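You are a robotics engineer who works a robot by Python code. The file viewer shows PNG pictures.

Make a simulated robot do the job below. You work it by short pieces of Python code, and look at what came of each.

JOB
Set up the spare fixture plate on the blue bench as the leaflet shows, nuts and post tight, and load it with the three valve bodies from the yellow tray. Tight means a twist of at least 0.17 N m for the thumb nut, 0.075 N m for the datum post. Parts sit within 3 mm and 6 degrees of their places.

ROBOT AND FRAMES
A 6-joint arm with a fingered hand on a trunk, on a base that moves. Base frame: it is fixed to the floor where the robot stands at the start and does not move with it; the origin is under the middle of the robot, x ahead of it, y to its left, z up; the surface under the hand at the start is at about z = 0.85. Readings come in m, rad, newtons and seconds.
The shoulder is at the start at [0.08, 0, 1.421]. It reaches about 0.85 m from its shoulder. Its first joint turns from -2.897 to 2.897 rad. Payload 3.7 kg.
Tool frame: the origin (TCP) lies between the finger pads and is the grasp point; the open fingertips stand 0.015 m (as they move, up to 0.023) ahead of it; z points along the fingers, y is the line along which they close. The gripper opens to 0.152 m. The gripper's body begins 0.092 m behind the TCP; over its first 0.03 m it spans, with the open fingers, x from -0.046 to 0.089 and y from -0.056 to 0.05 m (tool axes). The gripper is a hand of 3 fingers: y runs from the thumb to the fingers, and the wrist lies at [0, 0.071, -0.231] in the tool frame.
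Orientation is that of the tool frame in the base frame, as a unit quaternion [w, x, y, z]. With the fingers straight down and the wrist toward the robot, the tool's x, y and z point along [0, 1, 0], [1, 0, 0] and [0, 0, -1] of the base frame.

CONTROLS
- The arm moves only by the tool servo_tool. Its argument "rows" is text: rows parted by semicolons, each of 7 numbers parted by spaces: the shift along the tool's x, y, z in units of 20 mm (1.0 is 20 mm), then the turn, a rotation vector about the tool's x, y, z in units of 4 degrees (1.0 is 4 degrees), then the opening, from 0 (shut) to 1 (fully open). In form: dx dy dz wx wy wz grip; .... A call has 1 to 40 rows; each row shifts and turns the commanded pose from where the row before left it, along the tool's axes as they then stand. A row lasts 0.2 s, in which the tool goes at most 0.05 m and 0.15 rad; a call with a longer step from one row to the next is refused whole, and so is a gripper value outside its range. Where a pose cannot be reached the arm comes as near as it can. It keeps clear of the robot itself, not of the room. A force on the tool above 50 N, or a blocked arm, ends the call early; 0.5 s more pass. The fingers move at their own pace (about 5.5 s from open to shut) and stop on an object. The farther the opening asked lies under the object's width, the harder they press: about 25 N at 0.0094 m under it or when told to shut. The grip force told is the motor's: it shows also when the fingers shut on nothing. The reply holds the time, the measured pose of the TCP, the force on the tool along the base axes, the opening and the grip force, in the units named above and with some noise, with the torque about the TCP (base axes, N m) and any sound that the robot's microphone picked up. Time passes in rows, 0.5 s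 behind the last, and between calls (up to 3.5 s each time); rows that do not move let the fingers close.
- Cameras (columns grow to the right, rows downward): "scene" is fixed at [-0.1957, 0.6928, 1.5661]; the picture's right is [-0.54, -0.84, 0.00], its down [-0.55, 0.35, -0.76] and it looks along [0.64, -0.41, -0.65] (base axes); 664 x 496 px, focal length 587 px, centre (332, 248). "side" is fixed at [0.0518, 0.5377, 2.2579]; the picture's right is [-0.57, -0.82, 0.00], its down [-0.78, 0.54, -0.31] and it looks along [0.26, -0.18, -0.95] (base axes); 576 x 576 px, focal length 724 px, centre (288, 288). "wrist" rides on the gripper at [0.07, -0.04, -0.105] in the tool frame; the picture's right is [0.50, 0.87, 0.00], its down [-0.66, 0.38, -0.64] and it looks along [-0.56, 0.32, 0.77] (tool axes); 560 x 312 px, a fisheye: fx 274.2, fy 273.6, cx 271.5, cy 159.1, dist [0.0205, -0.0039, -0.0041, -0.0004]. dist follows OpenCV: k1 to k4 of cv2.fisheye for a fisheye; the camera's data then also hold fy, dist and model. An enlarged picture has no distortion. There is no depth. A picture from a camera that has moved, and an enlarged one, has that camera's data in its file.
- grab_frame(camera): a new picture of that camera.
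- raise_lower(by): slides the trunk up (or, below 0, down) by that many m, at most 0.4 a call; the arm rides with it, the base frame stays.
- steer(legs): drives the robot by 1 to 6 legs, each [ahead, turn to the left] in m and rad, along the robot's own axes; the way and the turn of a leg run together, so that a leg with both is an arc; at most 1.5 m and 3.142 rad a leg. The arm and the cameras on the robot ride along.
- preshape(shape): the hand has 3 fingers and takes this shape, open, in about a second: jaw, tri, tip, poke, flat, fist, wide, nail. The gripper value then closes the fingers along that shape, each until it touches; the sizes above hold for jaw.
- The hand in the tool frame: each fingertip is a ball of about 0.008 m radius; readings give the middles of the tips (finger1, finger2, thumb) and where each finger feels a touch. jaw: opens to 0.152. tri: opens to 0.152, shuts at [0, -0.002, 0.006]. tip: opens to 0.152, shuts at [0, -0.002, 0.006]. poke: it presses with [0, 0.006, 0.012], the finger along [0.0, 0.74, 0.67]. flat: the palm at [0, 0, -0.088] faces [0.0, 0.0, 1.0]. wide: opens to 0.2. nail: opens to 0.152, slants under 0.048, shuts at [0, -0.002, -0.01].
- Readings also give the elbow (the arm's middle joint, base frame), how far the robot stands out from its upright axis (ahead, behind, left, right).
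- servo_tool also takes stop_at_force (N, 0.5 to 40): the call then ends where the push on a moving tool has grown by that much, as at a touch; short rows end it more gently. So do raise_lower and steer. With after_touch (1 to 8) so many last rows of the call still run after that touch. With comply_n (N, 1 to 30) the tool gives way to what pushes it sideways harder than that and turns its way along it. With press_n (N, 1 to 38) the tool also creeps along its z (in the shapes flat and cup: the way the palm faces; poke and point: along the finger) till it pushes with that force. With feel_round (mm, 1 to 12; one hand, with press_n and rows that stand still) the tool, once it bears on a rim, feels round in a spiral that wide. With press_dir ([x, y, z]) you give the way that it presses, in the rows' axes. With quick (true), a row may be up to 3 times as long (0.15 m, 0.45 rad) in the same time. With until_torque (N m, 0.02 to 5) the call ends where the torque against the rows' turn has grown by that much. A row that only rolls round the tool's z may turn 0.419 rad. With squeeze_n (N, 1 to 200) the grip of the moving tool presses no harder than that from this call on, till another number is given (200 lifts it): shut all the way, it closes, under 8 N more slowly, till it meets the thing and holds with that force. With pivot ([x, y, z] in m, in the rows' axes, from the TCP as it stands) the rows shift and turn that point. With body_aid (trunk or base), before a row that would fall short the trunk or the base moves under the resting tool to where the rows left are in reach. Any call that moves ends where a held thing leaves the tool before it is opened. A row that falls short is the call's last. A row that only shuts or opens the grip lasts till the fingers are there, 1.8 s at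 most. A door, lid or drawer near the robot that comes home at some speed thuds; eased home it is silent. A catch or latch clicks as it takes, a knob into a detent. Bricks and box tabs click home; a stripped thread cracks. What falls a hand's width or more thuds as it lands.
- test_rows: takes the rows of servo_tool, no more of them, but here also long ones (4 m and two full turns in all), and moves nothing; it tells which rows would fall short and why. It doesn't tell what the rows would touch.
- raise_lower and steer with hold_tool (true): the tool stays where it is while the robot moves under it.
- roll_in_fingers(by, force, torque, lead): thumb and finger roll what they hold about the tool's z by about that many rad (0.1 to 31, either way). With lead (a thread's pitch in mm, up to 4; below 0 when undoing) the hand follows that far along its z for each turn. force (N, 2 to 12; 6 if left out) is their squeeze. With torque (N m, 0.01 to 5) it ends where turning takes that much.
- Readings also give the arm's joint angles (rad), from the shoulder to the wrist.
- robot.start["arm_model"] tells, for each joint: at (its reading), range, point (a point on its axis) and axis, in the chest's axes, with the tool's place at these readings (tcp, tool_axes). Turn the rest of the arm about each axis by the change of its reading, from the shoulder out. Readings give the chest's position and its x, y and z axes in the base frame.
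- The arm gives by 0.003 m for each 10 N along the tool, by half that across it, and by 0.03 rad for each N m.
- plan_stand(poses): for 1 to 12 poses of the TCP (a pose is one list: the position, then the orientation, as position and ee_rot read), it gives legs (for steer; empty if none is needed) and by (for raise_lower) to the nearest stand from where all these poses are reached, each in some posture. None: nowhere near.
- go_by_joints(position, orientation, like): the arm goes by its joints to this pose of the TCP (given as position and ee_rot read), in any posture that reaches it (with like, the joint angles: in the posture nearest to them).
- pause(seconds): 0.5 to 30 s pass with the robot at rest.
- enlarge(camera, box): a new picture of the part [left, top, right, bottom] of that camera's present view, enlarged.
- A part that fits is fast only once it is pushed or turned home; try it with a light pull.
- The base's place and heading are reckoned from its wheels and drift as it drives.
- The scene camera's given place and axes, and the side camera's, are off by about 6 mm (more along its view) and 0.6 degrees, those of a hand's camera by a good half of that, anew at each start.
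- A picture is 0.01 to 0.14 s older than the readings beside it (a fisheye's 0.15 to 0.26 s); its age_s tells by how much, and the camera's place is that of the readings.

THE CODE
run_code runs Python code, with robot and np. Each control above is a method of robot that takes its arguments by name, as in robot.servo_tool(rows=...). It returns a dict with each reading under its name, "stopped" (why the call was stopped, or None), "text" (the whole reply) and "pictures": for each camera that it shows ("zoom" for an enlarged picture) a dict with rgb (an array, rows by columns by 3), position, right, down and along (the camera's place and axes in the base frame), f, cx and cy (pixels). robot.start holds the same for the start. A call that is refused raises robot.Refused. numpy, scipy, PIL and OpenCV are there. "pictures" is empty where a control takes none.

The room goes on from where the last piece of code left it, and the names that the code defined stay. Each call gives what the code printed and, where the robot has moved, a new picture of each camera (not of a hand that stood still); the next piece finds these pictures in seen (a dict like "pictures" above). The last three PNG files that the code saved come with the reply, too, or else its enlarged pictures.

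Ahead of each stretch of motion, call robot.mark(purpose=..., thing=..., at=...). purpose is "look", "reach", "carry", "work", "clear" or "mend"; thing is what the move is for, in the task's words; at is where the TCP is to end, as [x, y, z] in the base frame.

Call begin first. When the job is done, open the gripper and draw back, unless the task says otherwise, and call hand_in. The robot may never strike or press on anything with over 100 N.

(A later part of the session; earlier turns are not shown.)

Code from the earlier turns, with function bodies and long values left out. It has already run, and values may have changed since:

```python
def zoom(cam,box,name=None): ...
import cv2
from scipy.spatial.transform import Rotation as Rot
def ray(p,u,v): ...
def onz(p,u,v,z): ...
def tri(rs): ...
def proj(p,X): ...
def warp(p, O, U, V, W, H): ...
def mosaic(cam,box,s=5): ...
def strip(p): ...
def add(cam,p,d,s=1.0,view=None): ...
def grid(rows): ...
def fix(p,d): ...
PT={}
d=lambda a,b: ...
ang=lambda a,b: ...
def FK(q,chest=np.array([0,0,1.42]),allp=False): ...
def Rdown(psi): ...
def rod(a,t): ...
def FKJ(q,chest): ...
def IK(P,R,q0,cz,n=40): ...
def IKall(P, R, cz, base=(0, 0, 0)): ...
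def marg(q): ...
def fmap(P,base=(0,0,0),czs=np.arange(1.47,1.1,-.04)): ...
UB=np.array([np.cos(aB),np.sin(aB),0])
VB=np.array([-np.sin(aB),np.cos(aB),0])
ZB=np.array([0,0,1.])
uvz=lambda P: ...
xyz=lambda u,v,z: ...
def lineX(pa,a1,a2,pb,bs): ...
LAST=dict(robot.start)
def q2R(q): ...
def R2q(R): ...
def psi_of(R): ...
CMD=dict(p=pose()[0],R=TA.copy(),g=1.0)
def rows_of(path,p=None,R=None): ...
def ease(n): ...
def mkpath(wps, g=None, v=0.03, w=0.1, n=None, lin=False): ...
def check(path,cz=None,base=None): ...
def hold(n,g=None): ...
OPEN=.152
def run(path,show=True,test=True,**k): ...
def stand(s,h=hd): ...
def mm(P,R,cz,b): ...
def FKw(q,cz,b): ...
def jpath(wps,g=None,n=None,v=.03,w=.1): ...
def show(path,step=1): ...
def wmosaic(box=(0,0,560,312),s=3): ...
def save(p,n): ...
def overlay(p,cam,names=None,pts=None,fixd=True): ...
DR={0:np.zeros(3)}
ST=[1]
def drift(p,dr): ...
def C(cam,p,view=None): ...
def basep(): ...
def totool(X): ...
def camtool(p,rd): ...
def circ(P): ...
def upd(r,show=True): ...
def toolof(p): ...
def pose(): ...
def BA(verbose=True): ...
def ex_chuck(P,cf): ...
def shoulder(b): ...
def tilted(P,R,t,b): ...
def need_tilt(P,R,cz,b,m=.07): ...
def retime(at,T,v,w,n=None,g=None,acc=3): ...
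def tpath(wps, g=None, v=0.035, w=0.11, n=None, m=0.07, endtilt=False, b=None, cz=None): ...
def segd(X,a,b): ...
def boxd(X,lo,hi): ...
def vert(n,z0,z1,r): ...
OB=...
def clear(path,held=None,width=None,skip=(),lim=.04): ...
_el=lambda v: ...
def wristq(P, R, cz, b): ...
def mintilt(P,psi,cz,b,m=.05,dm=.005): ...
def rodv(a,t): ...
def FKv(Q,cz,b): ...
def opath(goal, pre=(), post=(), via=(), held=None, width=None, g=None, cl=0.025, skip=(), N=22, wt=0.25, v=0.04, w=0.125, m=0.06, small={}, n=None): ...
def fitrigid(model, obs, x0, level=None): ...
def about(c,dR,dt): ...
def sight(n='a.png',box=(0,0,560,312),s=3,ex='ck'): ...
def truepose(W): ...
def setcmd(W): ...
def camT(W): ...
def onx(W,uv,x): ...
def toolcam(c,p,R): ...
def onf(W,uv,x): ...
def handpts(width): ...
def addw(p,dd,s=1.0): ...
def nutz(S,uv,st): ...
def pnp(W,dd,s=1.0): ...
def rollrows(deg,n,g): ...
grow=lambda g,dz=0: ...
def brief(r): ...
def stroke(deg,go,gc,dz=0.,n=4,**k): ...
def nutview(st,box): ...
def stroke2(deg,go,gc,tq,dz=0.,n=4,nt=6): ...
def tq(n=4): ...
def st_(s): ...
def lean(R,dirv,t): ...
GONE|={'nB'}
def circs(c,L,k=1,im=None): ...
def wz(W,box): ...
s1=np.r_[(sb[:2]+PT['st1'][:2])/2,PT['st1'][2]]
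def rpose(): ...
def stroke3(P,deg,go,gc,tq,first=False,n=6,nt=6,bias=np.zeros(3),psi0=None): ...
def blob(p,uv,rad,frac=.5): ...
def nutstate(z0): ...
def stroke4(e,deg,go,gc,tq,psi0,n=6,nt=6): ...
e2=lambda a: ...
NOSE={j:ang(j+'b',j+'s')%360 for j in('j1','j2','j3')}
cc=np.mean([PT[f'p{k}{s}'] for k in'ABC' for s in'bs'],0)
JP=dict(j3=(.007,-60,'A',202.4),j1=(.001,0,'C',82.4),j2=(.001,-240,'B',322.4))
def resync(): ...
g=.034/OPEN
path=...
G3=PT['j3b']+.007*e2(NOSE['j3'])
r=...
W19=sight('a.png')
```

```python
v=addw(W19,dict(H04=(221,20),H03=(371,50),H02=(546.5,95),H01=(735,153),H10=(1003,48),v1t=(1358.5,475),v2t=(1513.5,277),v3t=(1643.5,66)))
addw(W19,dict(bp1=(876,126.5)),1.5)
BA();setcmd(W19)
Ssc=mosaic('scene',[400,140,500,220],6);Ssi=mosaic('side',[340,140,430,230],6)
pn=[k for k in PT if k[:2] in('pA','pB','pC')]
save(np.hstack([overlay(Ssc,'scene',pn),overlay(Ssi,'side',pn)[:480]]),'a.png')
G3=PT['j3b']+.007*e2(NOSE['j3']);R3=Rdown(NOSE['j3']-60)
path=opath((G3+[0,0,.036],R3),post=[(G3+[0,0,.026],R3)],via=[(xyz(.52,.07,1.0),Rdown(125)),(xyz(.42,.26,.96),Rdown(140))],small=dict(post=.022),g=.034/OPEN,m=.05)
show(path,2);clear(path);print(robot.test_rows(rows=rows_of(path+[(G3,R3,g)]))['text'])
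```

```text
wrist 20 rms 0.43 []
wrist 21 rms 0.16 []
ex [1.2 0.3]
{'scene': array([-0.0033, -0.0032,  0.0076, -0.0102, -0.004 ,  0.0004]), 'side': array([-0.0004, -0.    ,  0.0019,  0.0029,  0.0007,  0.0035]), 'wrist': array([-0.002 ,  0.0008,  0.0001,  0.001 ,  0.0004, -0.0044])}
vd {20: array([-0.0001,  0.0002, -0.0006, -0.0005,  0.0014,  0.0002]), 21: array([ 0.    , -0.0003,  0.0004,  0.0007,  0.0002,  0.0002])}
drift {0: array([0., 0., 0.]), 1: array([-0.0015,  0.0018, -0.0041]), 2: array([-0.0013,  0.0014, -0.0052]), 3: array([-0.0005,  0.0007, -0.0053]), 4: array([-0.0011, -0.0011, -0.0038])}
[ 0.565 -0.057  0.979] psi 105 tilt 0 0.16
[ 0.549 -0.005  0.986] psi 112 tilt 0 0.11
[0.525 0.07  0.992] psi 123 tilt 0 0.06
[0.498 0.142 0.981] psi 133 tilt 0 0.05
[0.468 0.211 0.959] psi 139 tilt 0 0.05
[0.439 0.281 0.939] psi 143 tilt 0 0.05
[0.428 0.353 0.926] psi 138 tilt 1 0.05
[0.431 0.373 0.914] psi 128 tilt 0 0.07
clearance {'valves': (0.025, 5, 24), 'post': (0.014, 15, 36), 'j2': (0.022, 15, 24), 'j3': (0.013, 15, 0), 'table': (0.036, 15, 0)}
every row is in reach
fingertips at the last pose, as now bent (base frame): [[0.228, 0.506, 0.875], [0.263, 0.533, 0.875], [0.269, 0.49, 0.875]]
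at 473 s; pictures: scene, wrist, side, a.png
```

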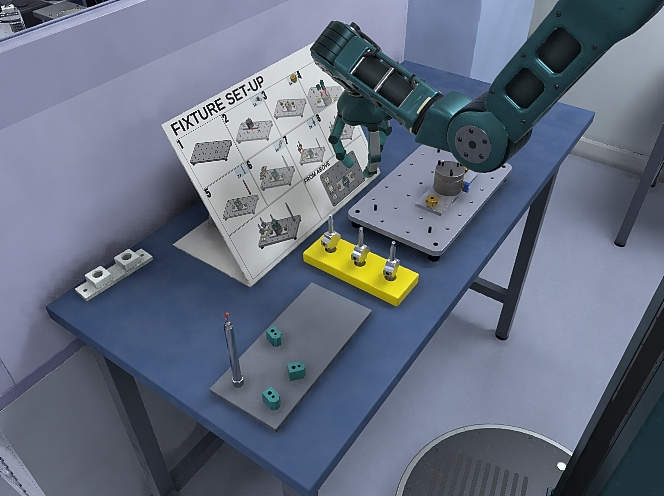

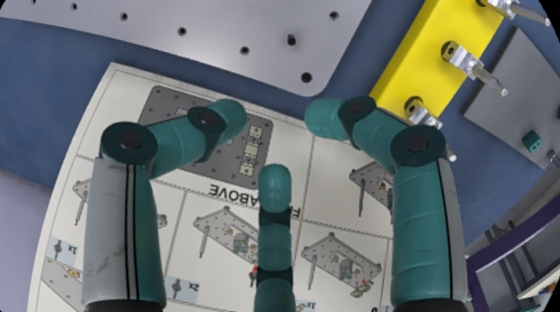

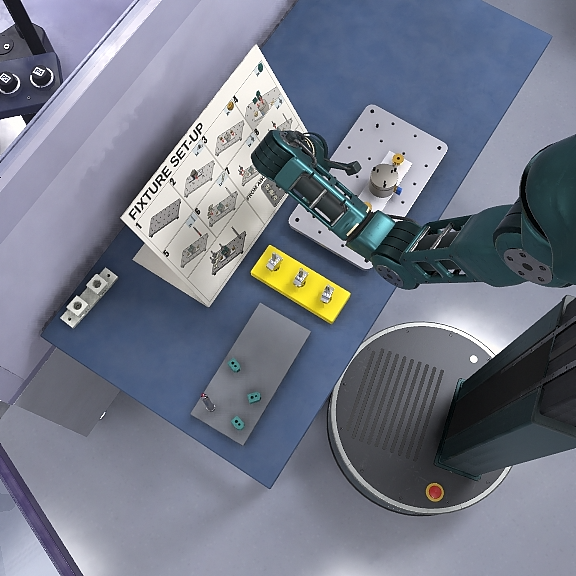

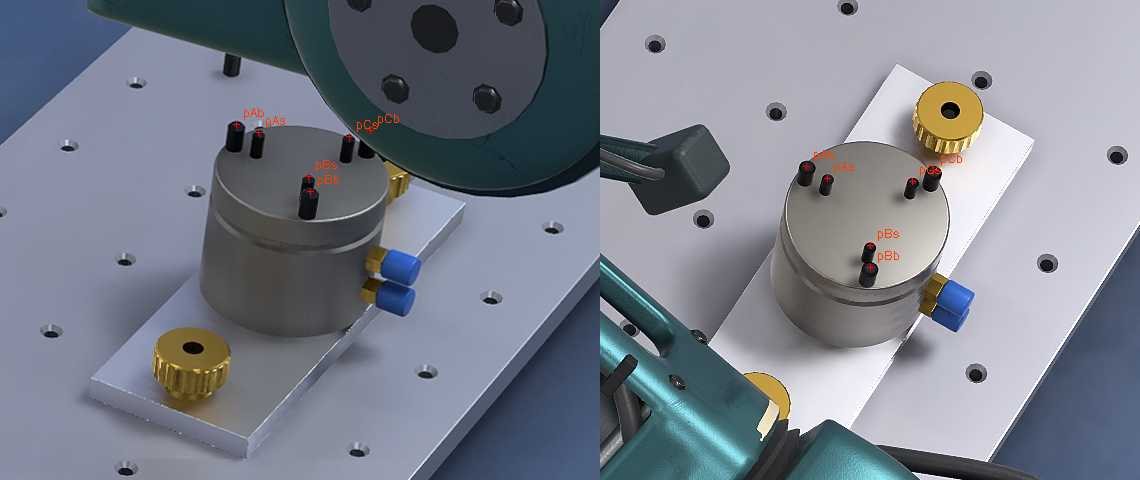

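```python
off=-.003*UB
path=opath((G3+off+[0,0,.036],R3),post=[(G3+off+[0,0,.026],R3)],via=[(xyz(.52,.07,1.0),Rdown(125)),(xyz(.42,.26,.96),Rdown(140))],small=dict(post=.025),g=.034/OPEN,m=.05,v=.035)
clear(path)
r=run(path+[path[-1]]*2,show=False);brief(r)
W20=sight('a.png')
S1=mosaic('scene',[200,270,340,420],6);save(overlay(S1,'scene',['ball','j3b','j2b']),'b.png')
```

```text
clearance {'valves': (0.024, 6, 24), 'post': (0.017, 17, 36), 'j2': (0.021, 17, 24), 'j3': (0.012, 17, 12), 'table': (0.036, 17, 0)}
pose err mm [-0.35 -0.41 -0.09] deg [-0.01 -0.3   0.3 ]
t 476.8 pos [0.2495, 0.5095, 0.9073] psi 128.4 F [0.2, -0.04, -0.21] T [-0.05, 0.02, -0.01] w 0.0353 0.0 None []
at 477 s; pictures: scene, wrist, side, a.png, b.png
```

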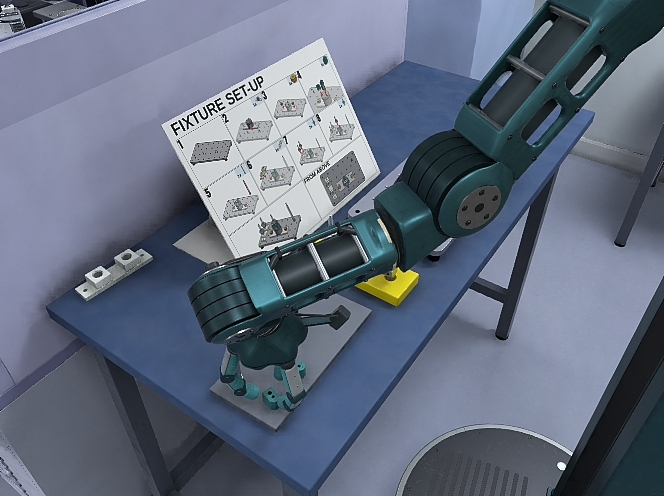

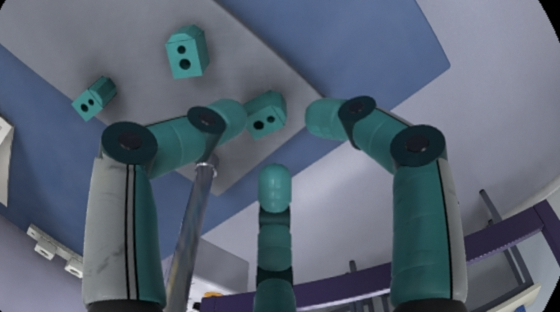

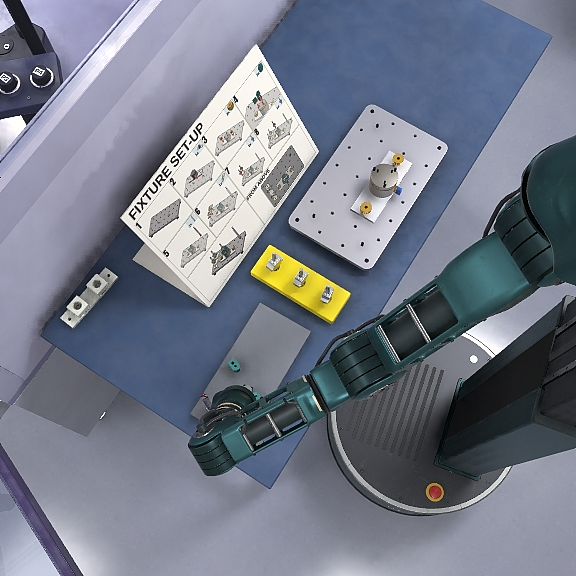

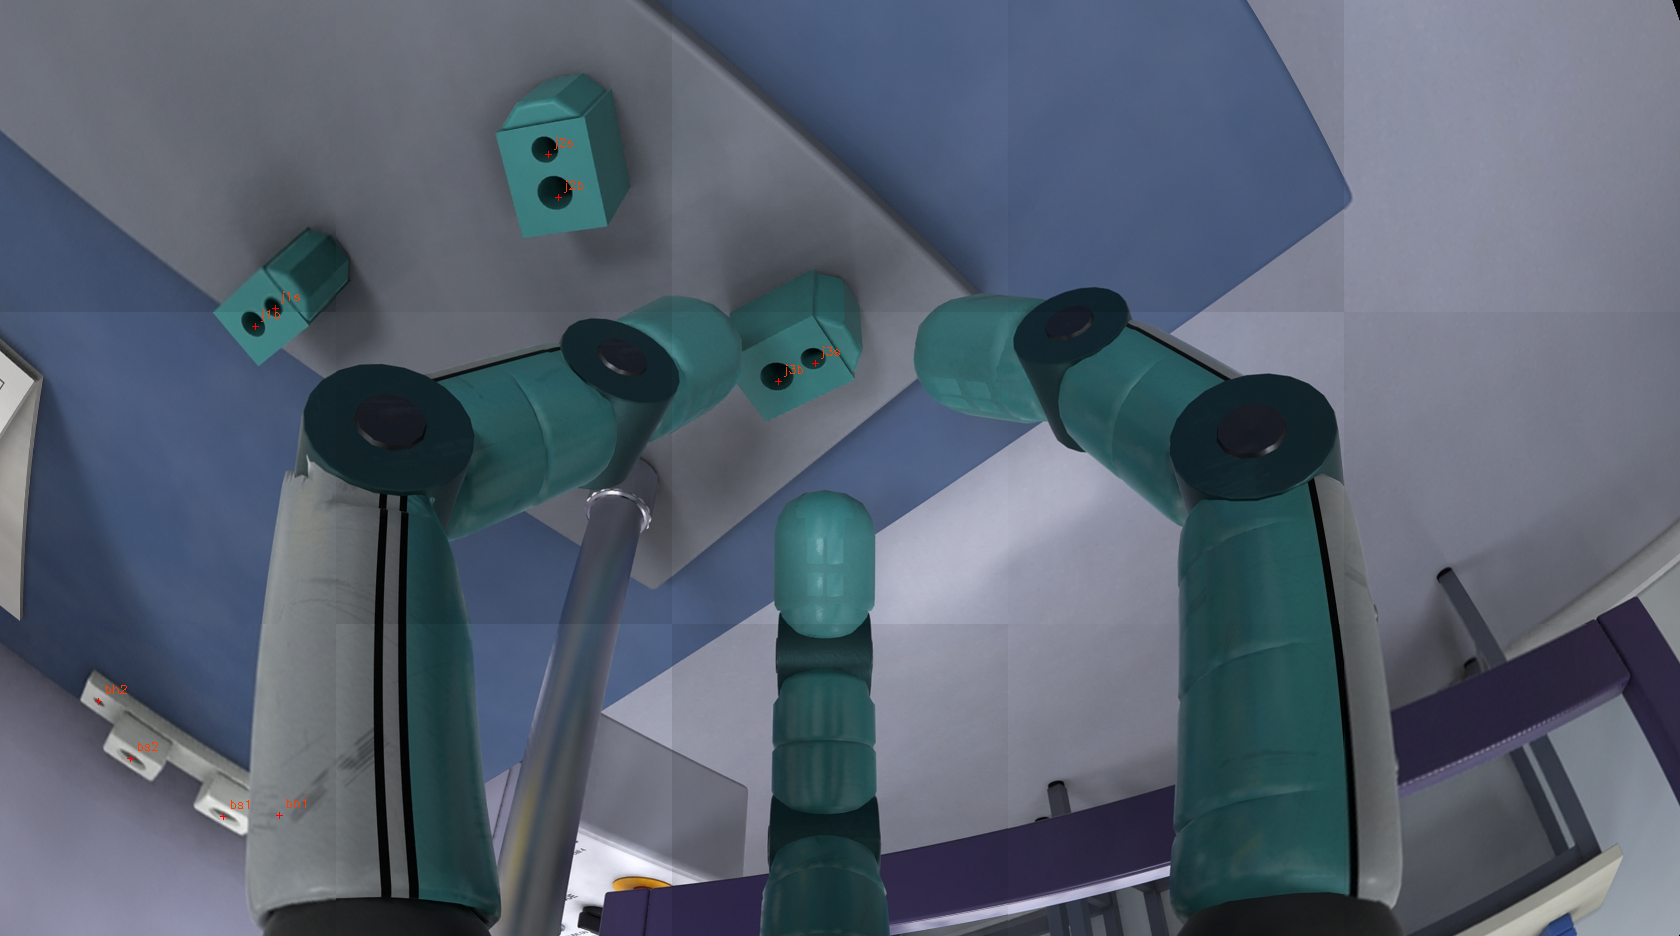

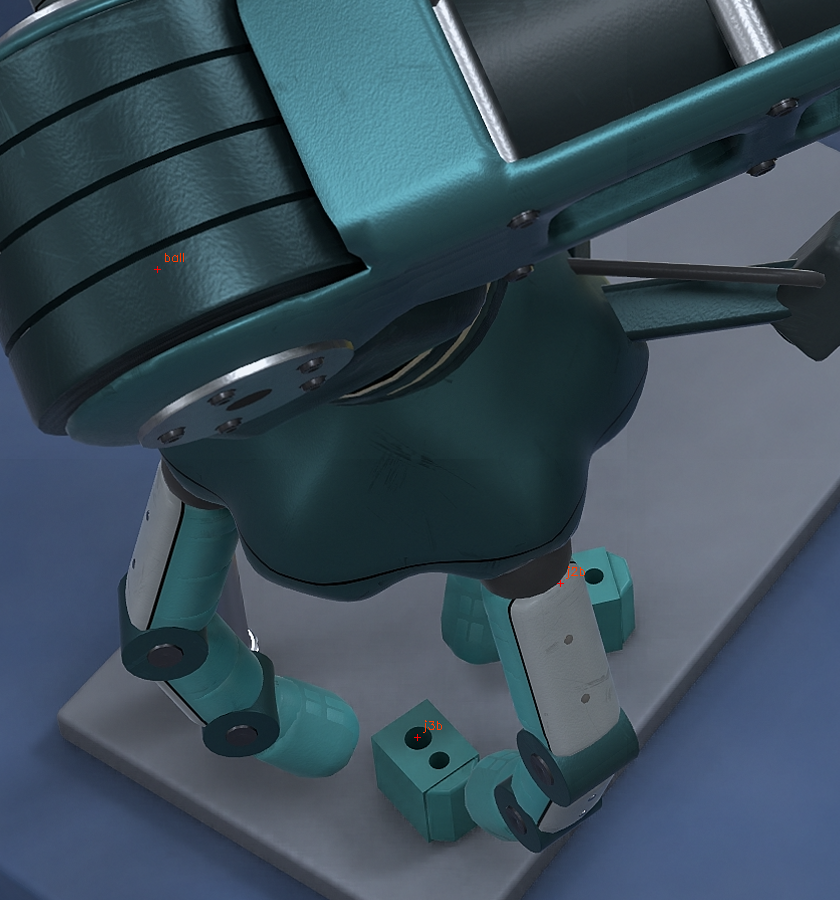

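```python
cw=pnp(W20,dict(j2s=(545,149.5),j2b=(555,192.5),j1b=(253.5,324),j1s=(273.5,306.5),j3b=(776.5,376),j3s=(813,358)))
OB.pop('j3');GONE|={'j3b','j3s'}
G=G3-[0,0,.001]
path=mkpath([(G+[0,0,.019],R3),(G,R3)],n=6,g=.032/OPEN)
r=run(path,stop_at_force=3,show=False);brief(r)
if not r['stopped']:r=run(hold(3,.012/OPEN))
W21=sight('a.png',(60,0,400,230),4)
```

```text
pnp max res 0.4 vd [ 0.0005  0.0008  0.0003 -0.0009 -0.0008  0.0036] tool [0.2539 0.5075 0.9068] psi 128.18 z [ 0.004   0.0012 -1.    ]
pose err mm [ 0.91 -0.11 -0.64] deg [-0.13  0.26 -0.13]
t 478.6 pos [0.2538, 0.5099, 0.8778] psi 128.1 F [0.2, -0.1, 0.3] T [0.02, 0.0, -0.01] w 0.0323 0.0 None []
t: 480.3
position: [0.2537, 0.5095, 0.878]
wrist_force: [-0.4, 0.0, 1.0]
mean force: [-0.1, -0.04, 0.32]
torque: [0.01, 0.0, -0.02]
grip_width: 0.0191
grip_force: 19.6
shape: tip
fingertips: [[0.0057, 0.0039, 0.0023], [-0.0131, 0.0069, 0.005], [-0.0008, -0.0161, 0.005]]
touch: [[0.0019, 0.0012, 0.0032], [-0.01, 0.003, 0.0048], [-0.0036, -0.0108, 0.0049]]
joint angles: [-0.81, 0.646, 0.0, 0.607, -0.492, -1.754, -0.78]
joints allow a turn about the tool's z of: [0.175, -2.094]
trunk travel left (down, up): [-0.836, 0.004]
pose err mm [ 0.72 -0.54 -0.46] deg [-0.15  0.23 -0.1 ]
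at 480 s; pictures: scene, wrist, side, a.png
```

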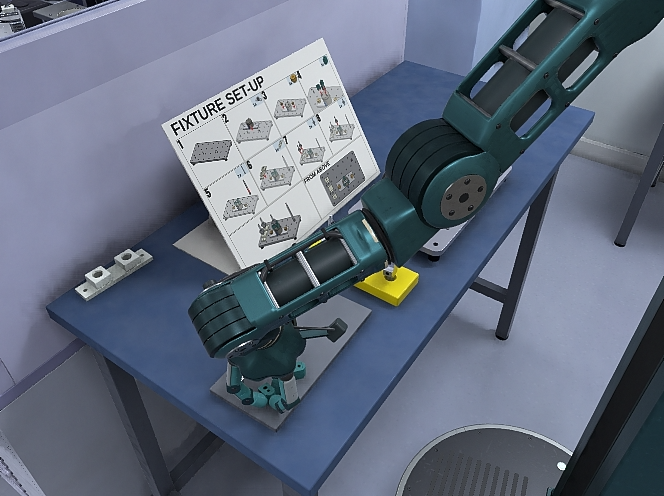

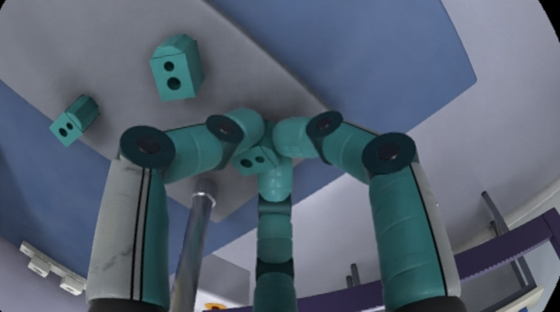

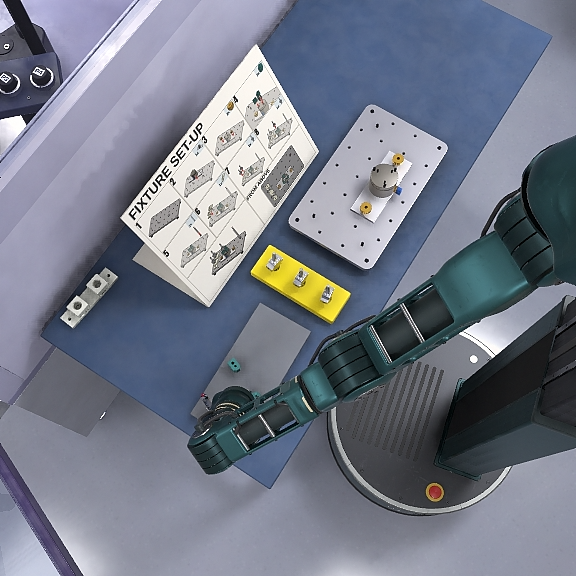

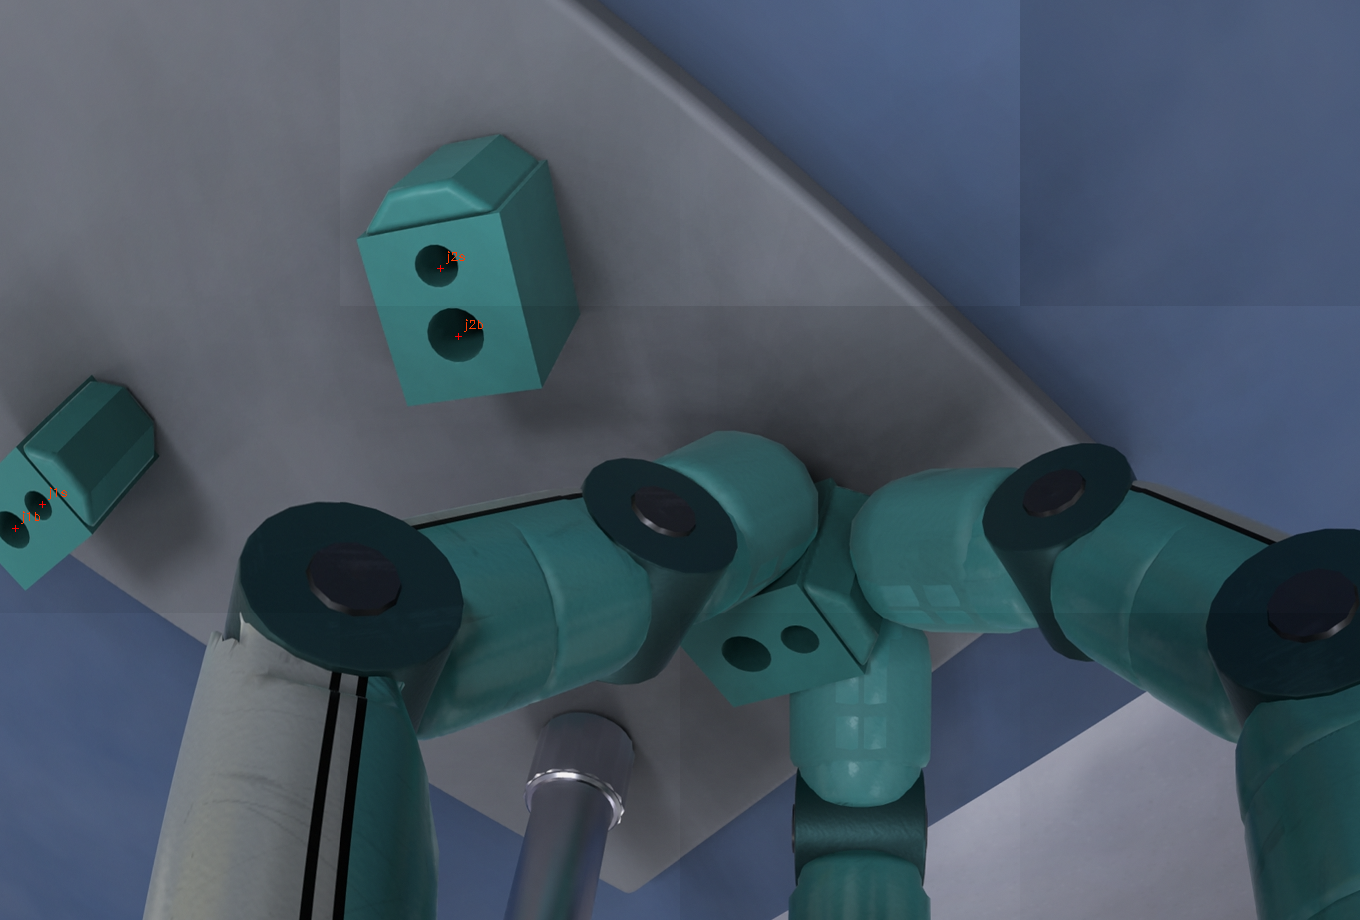

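```python
cw=pnp(W21,dict(j2s=(437,266),j2b=(456,335),j1s=(38.5,505.5),j1b=(13,529.5)),1.3)
zj=PT['j2b'][2];Rj=rod(ZB,-np.radians(NOSE['j2']))
for uv in[(357,239),(499,212),(542,387),(409,405)]:print(Rj@(onz(cw,*uv,zj)-PT['j2b'])*1000)
print('bottom',tri([ray(cw,580,314),(onz(cw,542,387,zj),ZB)]),Rj@(onz(cw,500,134,zj-.0205)-PT['j2b'])*1000)
print('hole d',np.linalg.norm(onz(cw,427.5,335,zj)-onz(cw,484.5,335,zj)),np.linalg.norm(onz(cw,415,266,zj)-onz(cw,459,266,zj)))
Z=wz(W21,[225,110,300,185]);save(cv2.resize(Z['rgb'],None,fx=2,fy=2,interpolation=cv2.INTER_CUBIC),'a.png')
S1=mosaic('scene',[220,365,320,430],6);save(cv2.resize(S1['rgb'],None,fx=2,fy=2,interpolation=cv2.INTER_CUBIC),'b.png')
```

```text
pnp max res 0.5 vd [-0.      0.0001  0.0007 -0.      0.0001  0.0025] tool [0.2579 0.508  0.8786] psi 127.87 z [-0.0055 -0.002  -1.    ]
[12.5694  7.9689  0.    ]
[12.5885 -7.9969  0.    ]
[-7.4139 -7.9661  0.    ]
[-7.3748  7.8773  0.    ]
bottom (array([0.2789, 0.4691, 0.8606]), [0.0, 0.0]) [ 16.4461  -2.9772 -20.5   ]
hole d 0.0064377212219032 0.004849816477493088
at 480 s; pictures: a.png, b.png
```

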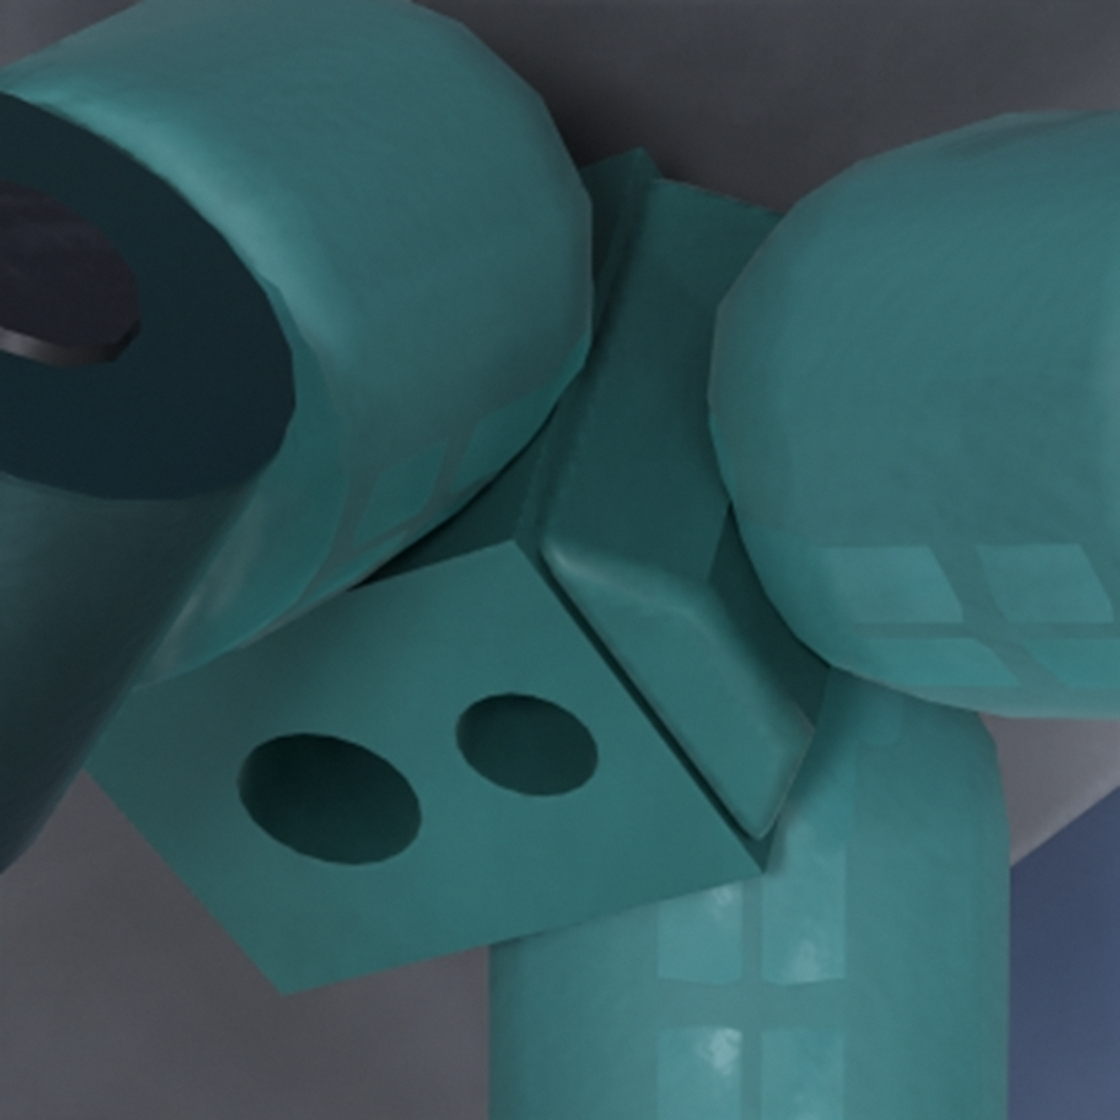

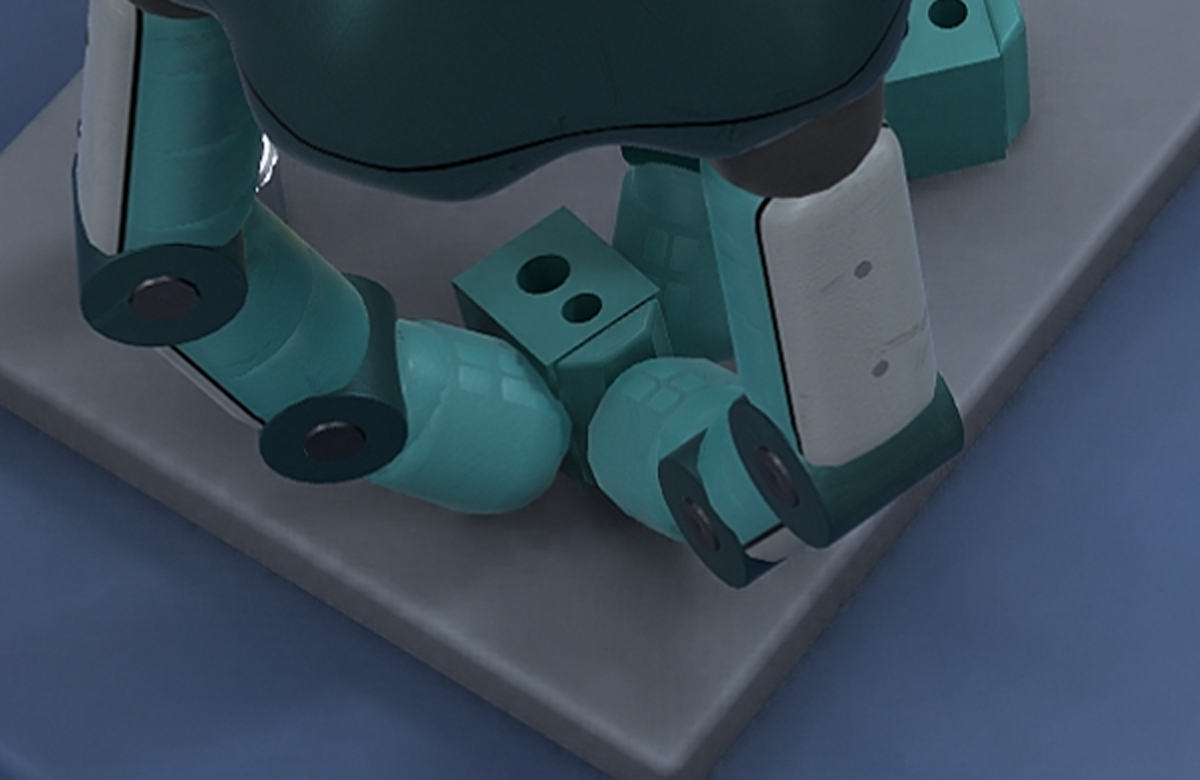

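```python
MJ={k:np.array(v)/1000 for k,v in dict(b=(0,0,0),s=(8.1,0,0),fl=(12.6,8,0),fr=(12.6,-8,0),br=(-7.4,-8,0),bl=(-7.4,8,0),fl0=(12.6,8,-20.3),fr0=(12.6,-8,-20.3),bl0=(-7.4,8,-20.3),br0=(-7.4,-8,-20.3),b0=(0,0,-20.3),s0=(8.1,0,-20.3)).items()}
cs=C('scene',S1);h=lambda u,v:(u/2,v/2)
x,Q=fitrigid(MJ,[(Z,'b',h(329,798)),(Z,'s',h(527,745)),(Z,'fl',h(515,541)),(Z,'fr',h(764,873)),(Z,'br',h(286,994)),(Z,'fl0',h(640,147)),(cs,'b',h(543.5,273.5)),(cs,'s',h(581.5,307.5)),(cs,'bl',h(563,207)),(cs,'br',h(453,281)),(cs,'fl',h(659,290)),(cs,'fr',h(549,366))],np.r_[PT['j3b'],0,0,np.radians(188)])
print({k:v for k,v in Q.items()});print(x[:3]-PT['j3b'])
def RofX(x):return Rot.from_rotvec([x[3],x[4],0]).as_matrix()@rod(ZB,x[5])
print([RofX(x).T@(CMD['p']+CMD['R']@np.array(t)-x[:3])*1000 for t in LAST['touch']])
```

```text
fit res [-0.3  1.4  0.4 -0.1 -0.7 -0.8  0.4  0.2 -0.7  0.8  1.2 -2.4 -0.7  0.1
 -0.3  0.5  0.1 -0.7 -1.3 -0.6  0.1 -0.  -1.8  0.1] tilt [-1.67 12.5 ] yaw 187.88
{'b': array([0.2739, 0.5107, 0.8817]), 's': array([0.2661, 0.5096, 0.8835]), 'fl': array([0.2628, 0.5011, 0.8845]), 'fr': array([0.2606, 0.5169, 0.8845]), 'br': array([0.2799, 0.5196, 0.8801]), 'bl': array([0.2821, 0.5037, 0.8801]), 'fl0': array([0.2584, 0.5005, 0.8647]), 'fr0': array([0.2562, 0.5163, 0.8647]), 'bl0': array([0.2777, 0.5032, 0.8603]), 'br0': array([0.2755, 0.519 , 0.8603]), 'b0': array([0.2695, 0.5101, 0.8619]), 's0': array([0.2617, 0.509 , 0.8637])}
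[0.0099 0.0016 0.0012]
[array([ 16.5979,   0.3849, -10.1528]), array([ 7.0622, -7.1186, -9.7323]), array([ 5.7245,  8.0329, -9.5083])]
at 480 s; pictures: none, as the robot has not moved
```

```python
robot.mark(purpose='mend',thing='jaw',at=(CMD['p']-[0,0,.003]).tolist())
P1=CMD['p'].copy();R1=CMD['R']
r=run([(P1-[0,0,z_]+.55*z_*e2(188),R1,CMD['g']) for z_ in(.001,.002,.003,.0037,.0044,.005)],stop_at_force=7)
r=upd(robot.pause(seconds=.5),False);brief(r)
def big(p,n,k=2):save(cv2.resize(p['rgb'],None,fx=k,fy=k,interpolation=cv2.INTER_CUBIC),n)
W21=sight('c.png',(60,0,400,230),4)
Zr=zoom('wrist',[225,110,300,185]);big(Zr,'a.png')
S1=mosaic('scene',[220,365,320,430],6);big(S1,'b.png')
```

```text
t: 482.1
position: [0.2493, 0.5078, 0.8751]
wrist_force: [0.7, -0.3, 2.6]
torque: [-0.01, -0.06, 0.04]
grip_width: 0.0195
grip_force: 19.9
shape: tip
fingertips: [[0.0069, 0.0044, 0.0028], [-0.013, 0.007, 0.004], [0.0001, -0.0158, 0.0038]]
touch: [[0.0016, 0.0017, 0.0021], [-0.0104, 0.0027, 0.0035], [-0.0028, -0.0103, 0.0039]]
joint angles: [-0.817, 0.653, 0.0, 0.574, -0.489, -1.735, -0.763]
joints allow a turn about the tool's z of: [0.175, -2.094]
trunk travel left (down, up): [-0.836, 0.004]
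pose err mm [-1.2  -1.54  0.65] deg [-0.09 -0.25 -0.02]
t 482.6 pos [0.2494, 0.5079, 0.8752] psi 128.2 F [0.22, -0.33, 2.98] T [-0.02, -0.04, 0.01] w 0.0192 20.1 None []
at 483 s; pictures: scene, wrist, side, c.png, a.png, b.png
```

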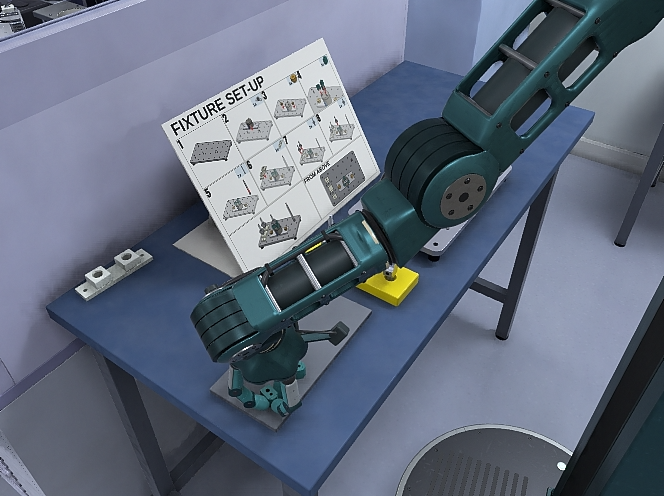

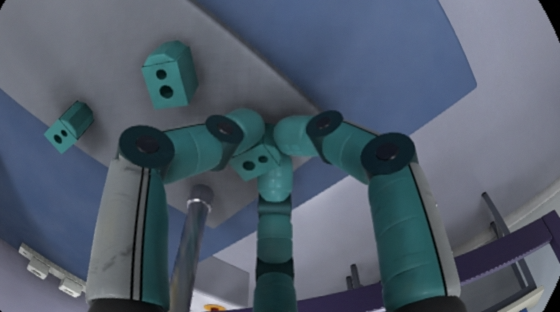

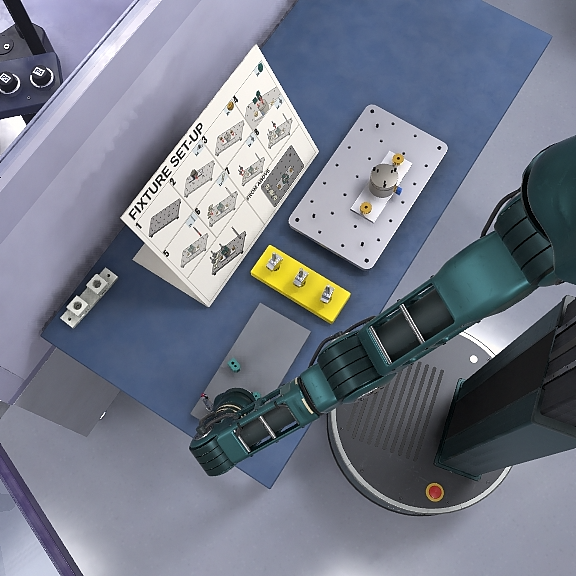

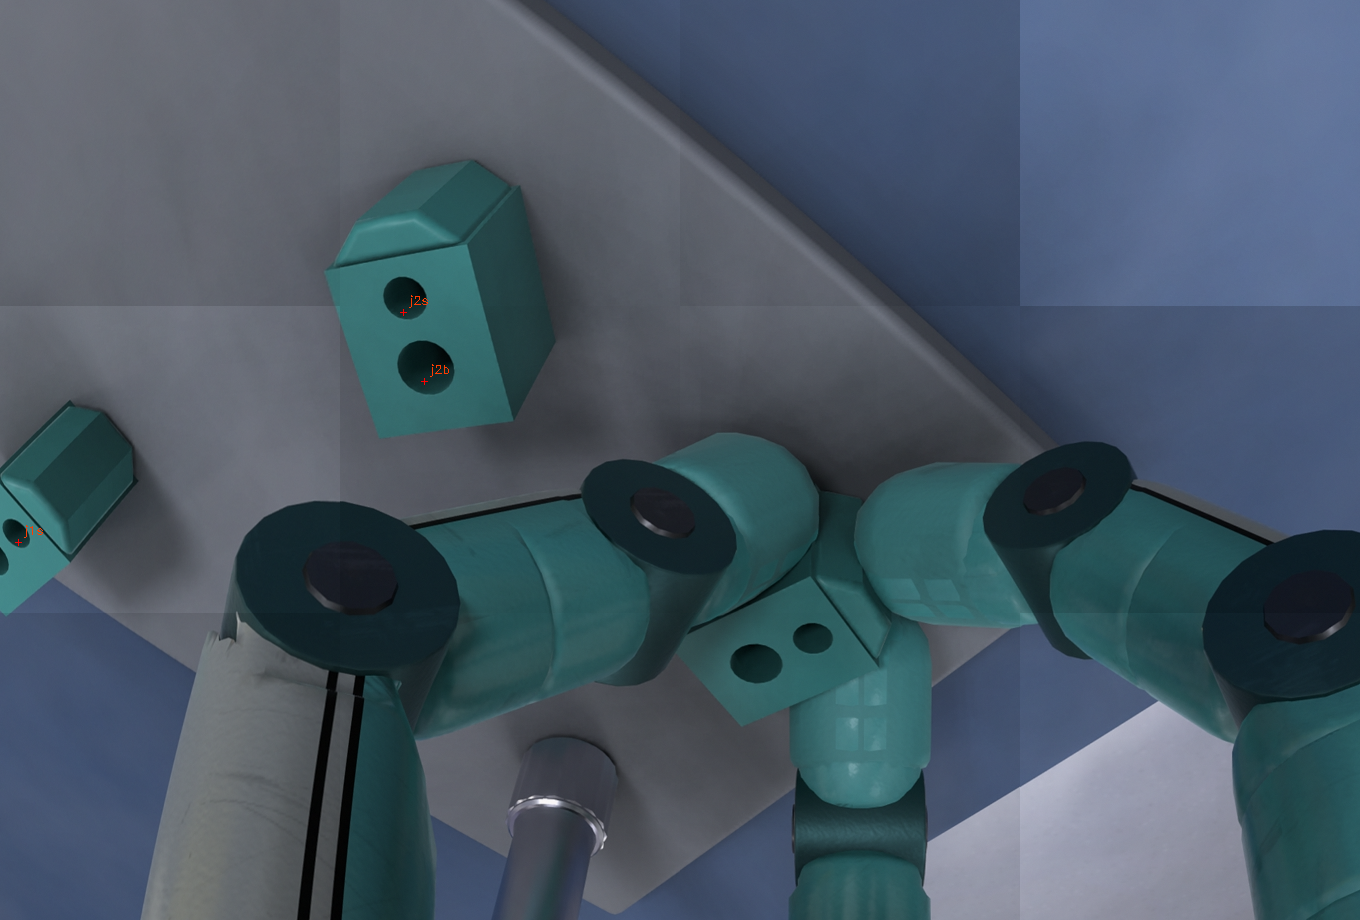

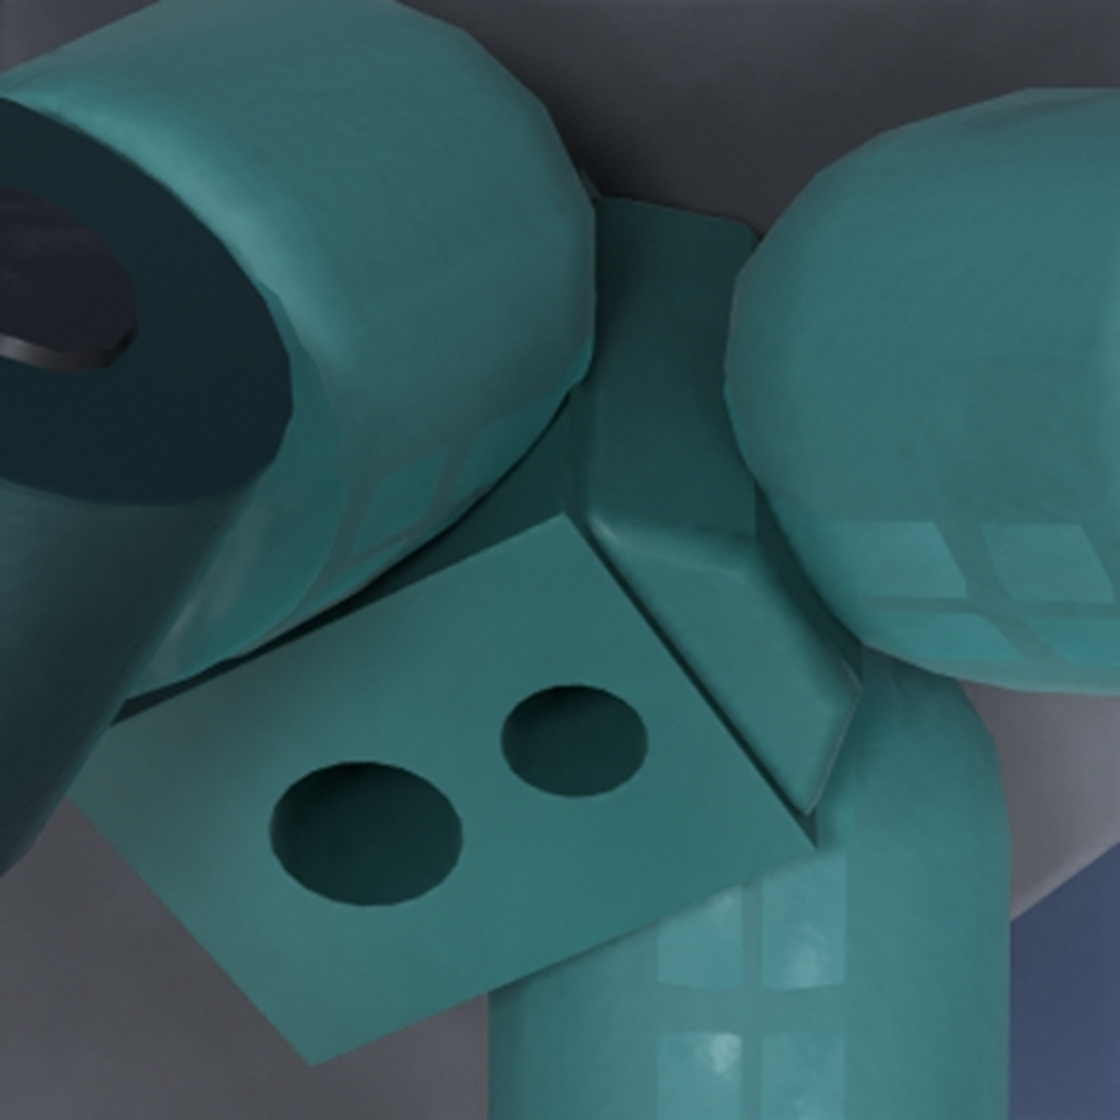

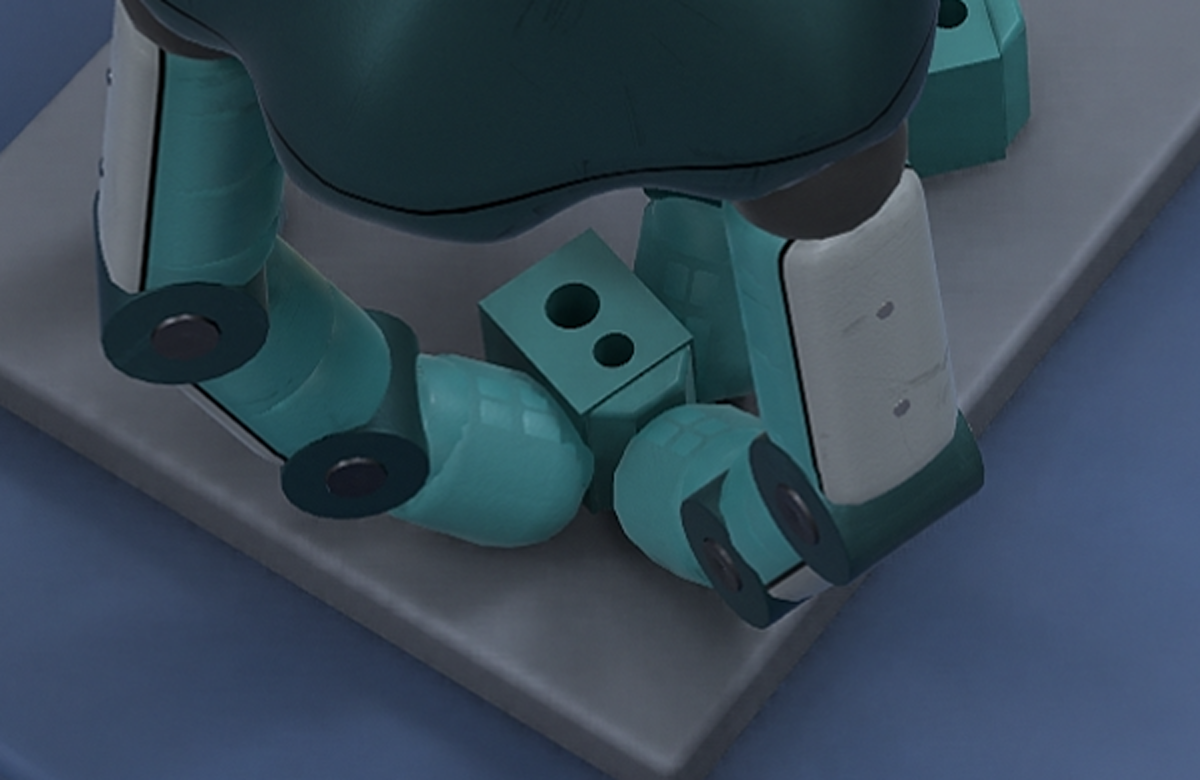

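```python
cw=pnp(W21,dict(j2s=(405.5,298),j2b=(426,367.5),j1s=(16.5,533)),1.3)
def wc(W,z):
    z=dict(z)
    for k in('position','right','down','along'):z[k]=W[k]
    return C('wrist',z,W['view'])
Z=wc(W21,Zr);cs=C('scene',S1)
x,Q=fitrigid(MJ,[(Z,'b',h(366,833.5)),(Z,'s',h(574.5,741)),(Z,'fl',h(563,513)),(Z,'fr',h(818,847)),(Z,'br',h(314,1067)),(cs,'b',h(572.5,305.5)),(cs,'s',h(613.5,350)),(cs,'bl',h(589,229)),(cs,'br',h(479,303)),(cs,'fl',h(692,339)),(cs,'fr',h(582,416))],np.r_[PT['j3b'],0,0,np.radians(188)])
print(x)
def placepose(x,pin,nose,z):
    Rt=rod(ZB,np.radians(nose));dR=Rt@RofX(x).T
    return np.r_[pin[:2],z]+dR@(CMD['p']-x[:3]),dR@CMD['R']
def heldjaw(x):return np.array([[*(CMD['R'].T@(x[:3]+RofX(x)@np.array([a,0,z])-CMD['p'])),.009] for a in(0,.009) for z in(-.008,-.0115)])
JAW=heldjaw(x)
PA,RA=placepose(x,PT['pAb'],202.5,PT['pAb'][2]+.0203+.006)
path=opath((PA+[0,0,.014],RA),pre=[(CMD['p']+[0,0,.028],CMD['R'])],post=[(PA,RA)],via=[(xyz(.42,.26,.96),Rdown(150)),(xyz(.45,.07,1.01),Rdown(150))],held=JAW,small=dict(post=.025,chuck=.02),v=.035,m=.05)
show(path,2);clear(path,JAW)
robot.mark(purpose='carry',thing='jaw',at=(PA-[0,0,.016]).tolist())
r=run(path+[path[-1]]*2,show=False);brief(r)
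W22=sight('c.png')
Zr=zoom('wrist',[215,95,305,185]);big(Zr,'a.png')
S1=mosaic('scene',[400,120,500,195],6);big(S1,'b.png')
```

```text
pnp max res 0.3 vd [-0.0007  0.0011  0.001  -0.0013  0.0009  0.0004] tool [0.2551 0.5073 0.8744] psi 127.85 z [-0.0018 -0.0021 -1.    ]
fit res [-0.1  0.5  0.5 -0.8  0.6 -1.   0.4  0.2  0.4 -0.9 -1.3 -0.7 -0.9 -0.7
 -0.6 -1.5 -1.6 -0.6 -0.4 -2.  -1.7 -1.6] tilt [-0.01  0.16] yaw 188.5
[ 0.2693  0.5096  0.8805 -0.0001  0.0029  3.29  ]
[0.429 0.373 0.881] psi 128 tilt 0 0.24
[0.426 0.362 0.914] psi 133 tilt 0 0.07
[0.427 0.306 0.934] psi 144 tilt 0 0.05
[0.435 0.241 0.951] psi 146 tilt 0 0.06
[0.441 0.177 0.97 ] psi 146 tilt 0 0.08
[0.447 0.112 0.986] psi 145 tilt 0 0.13
[0.453 0.045 0.992] psi 144 tilt 0 0.24
[ 0.457 -0.022  0.991] psi 143 tilt 0 0.38
[ 0.46  -0.089  0.986] psi 142 tilt 0 0.48
[ 0.463 -0.157  0.981] psi 142 tilt 0 0.39
[ 0.464 -0.196  0.971] psi 142 tilt 0 0.31
clearance {'post': (0.012, 0, 36), 'j2': (0.016, 0, 26), 'table': (0.01, 0, 12), 'valves': (0.023, 11, 24), 'chuck': (0.005, 21, 12)}
pose err mm [ 1.92 -0.37 -0.89] deg [0.2  0.1  0.38]
t 487.9 pos [0.5043, -0.0038, 0.9647] psi 142.6 F [-0.08, 0.04, -0.34] T [0.0, 0.0, -0.01] w 0.0199 14.3 None []
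at 488 s; pictures: scene, wrist, side, c.png, a.png, b.png
```

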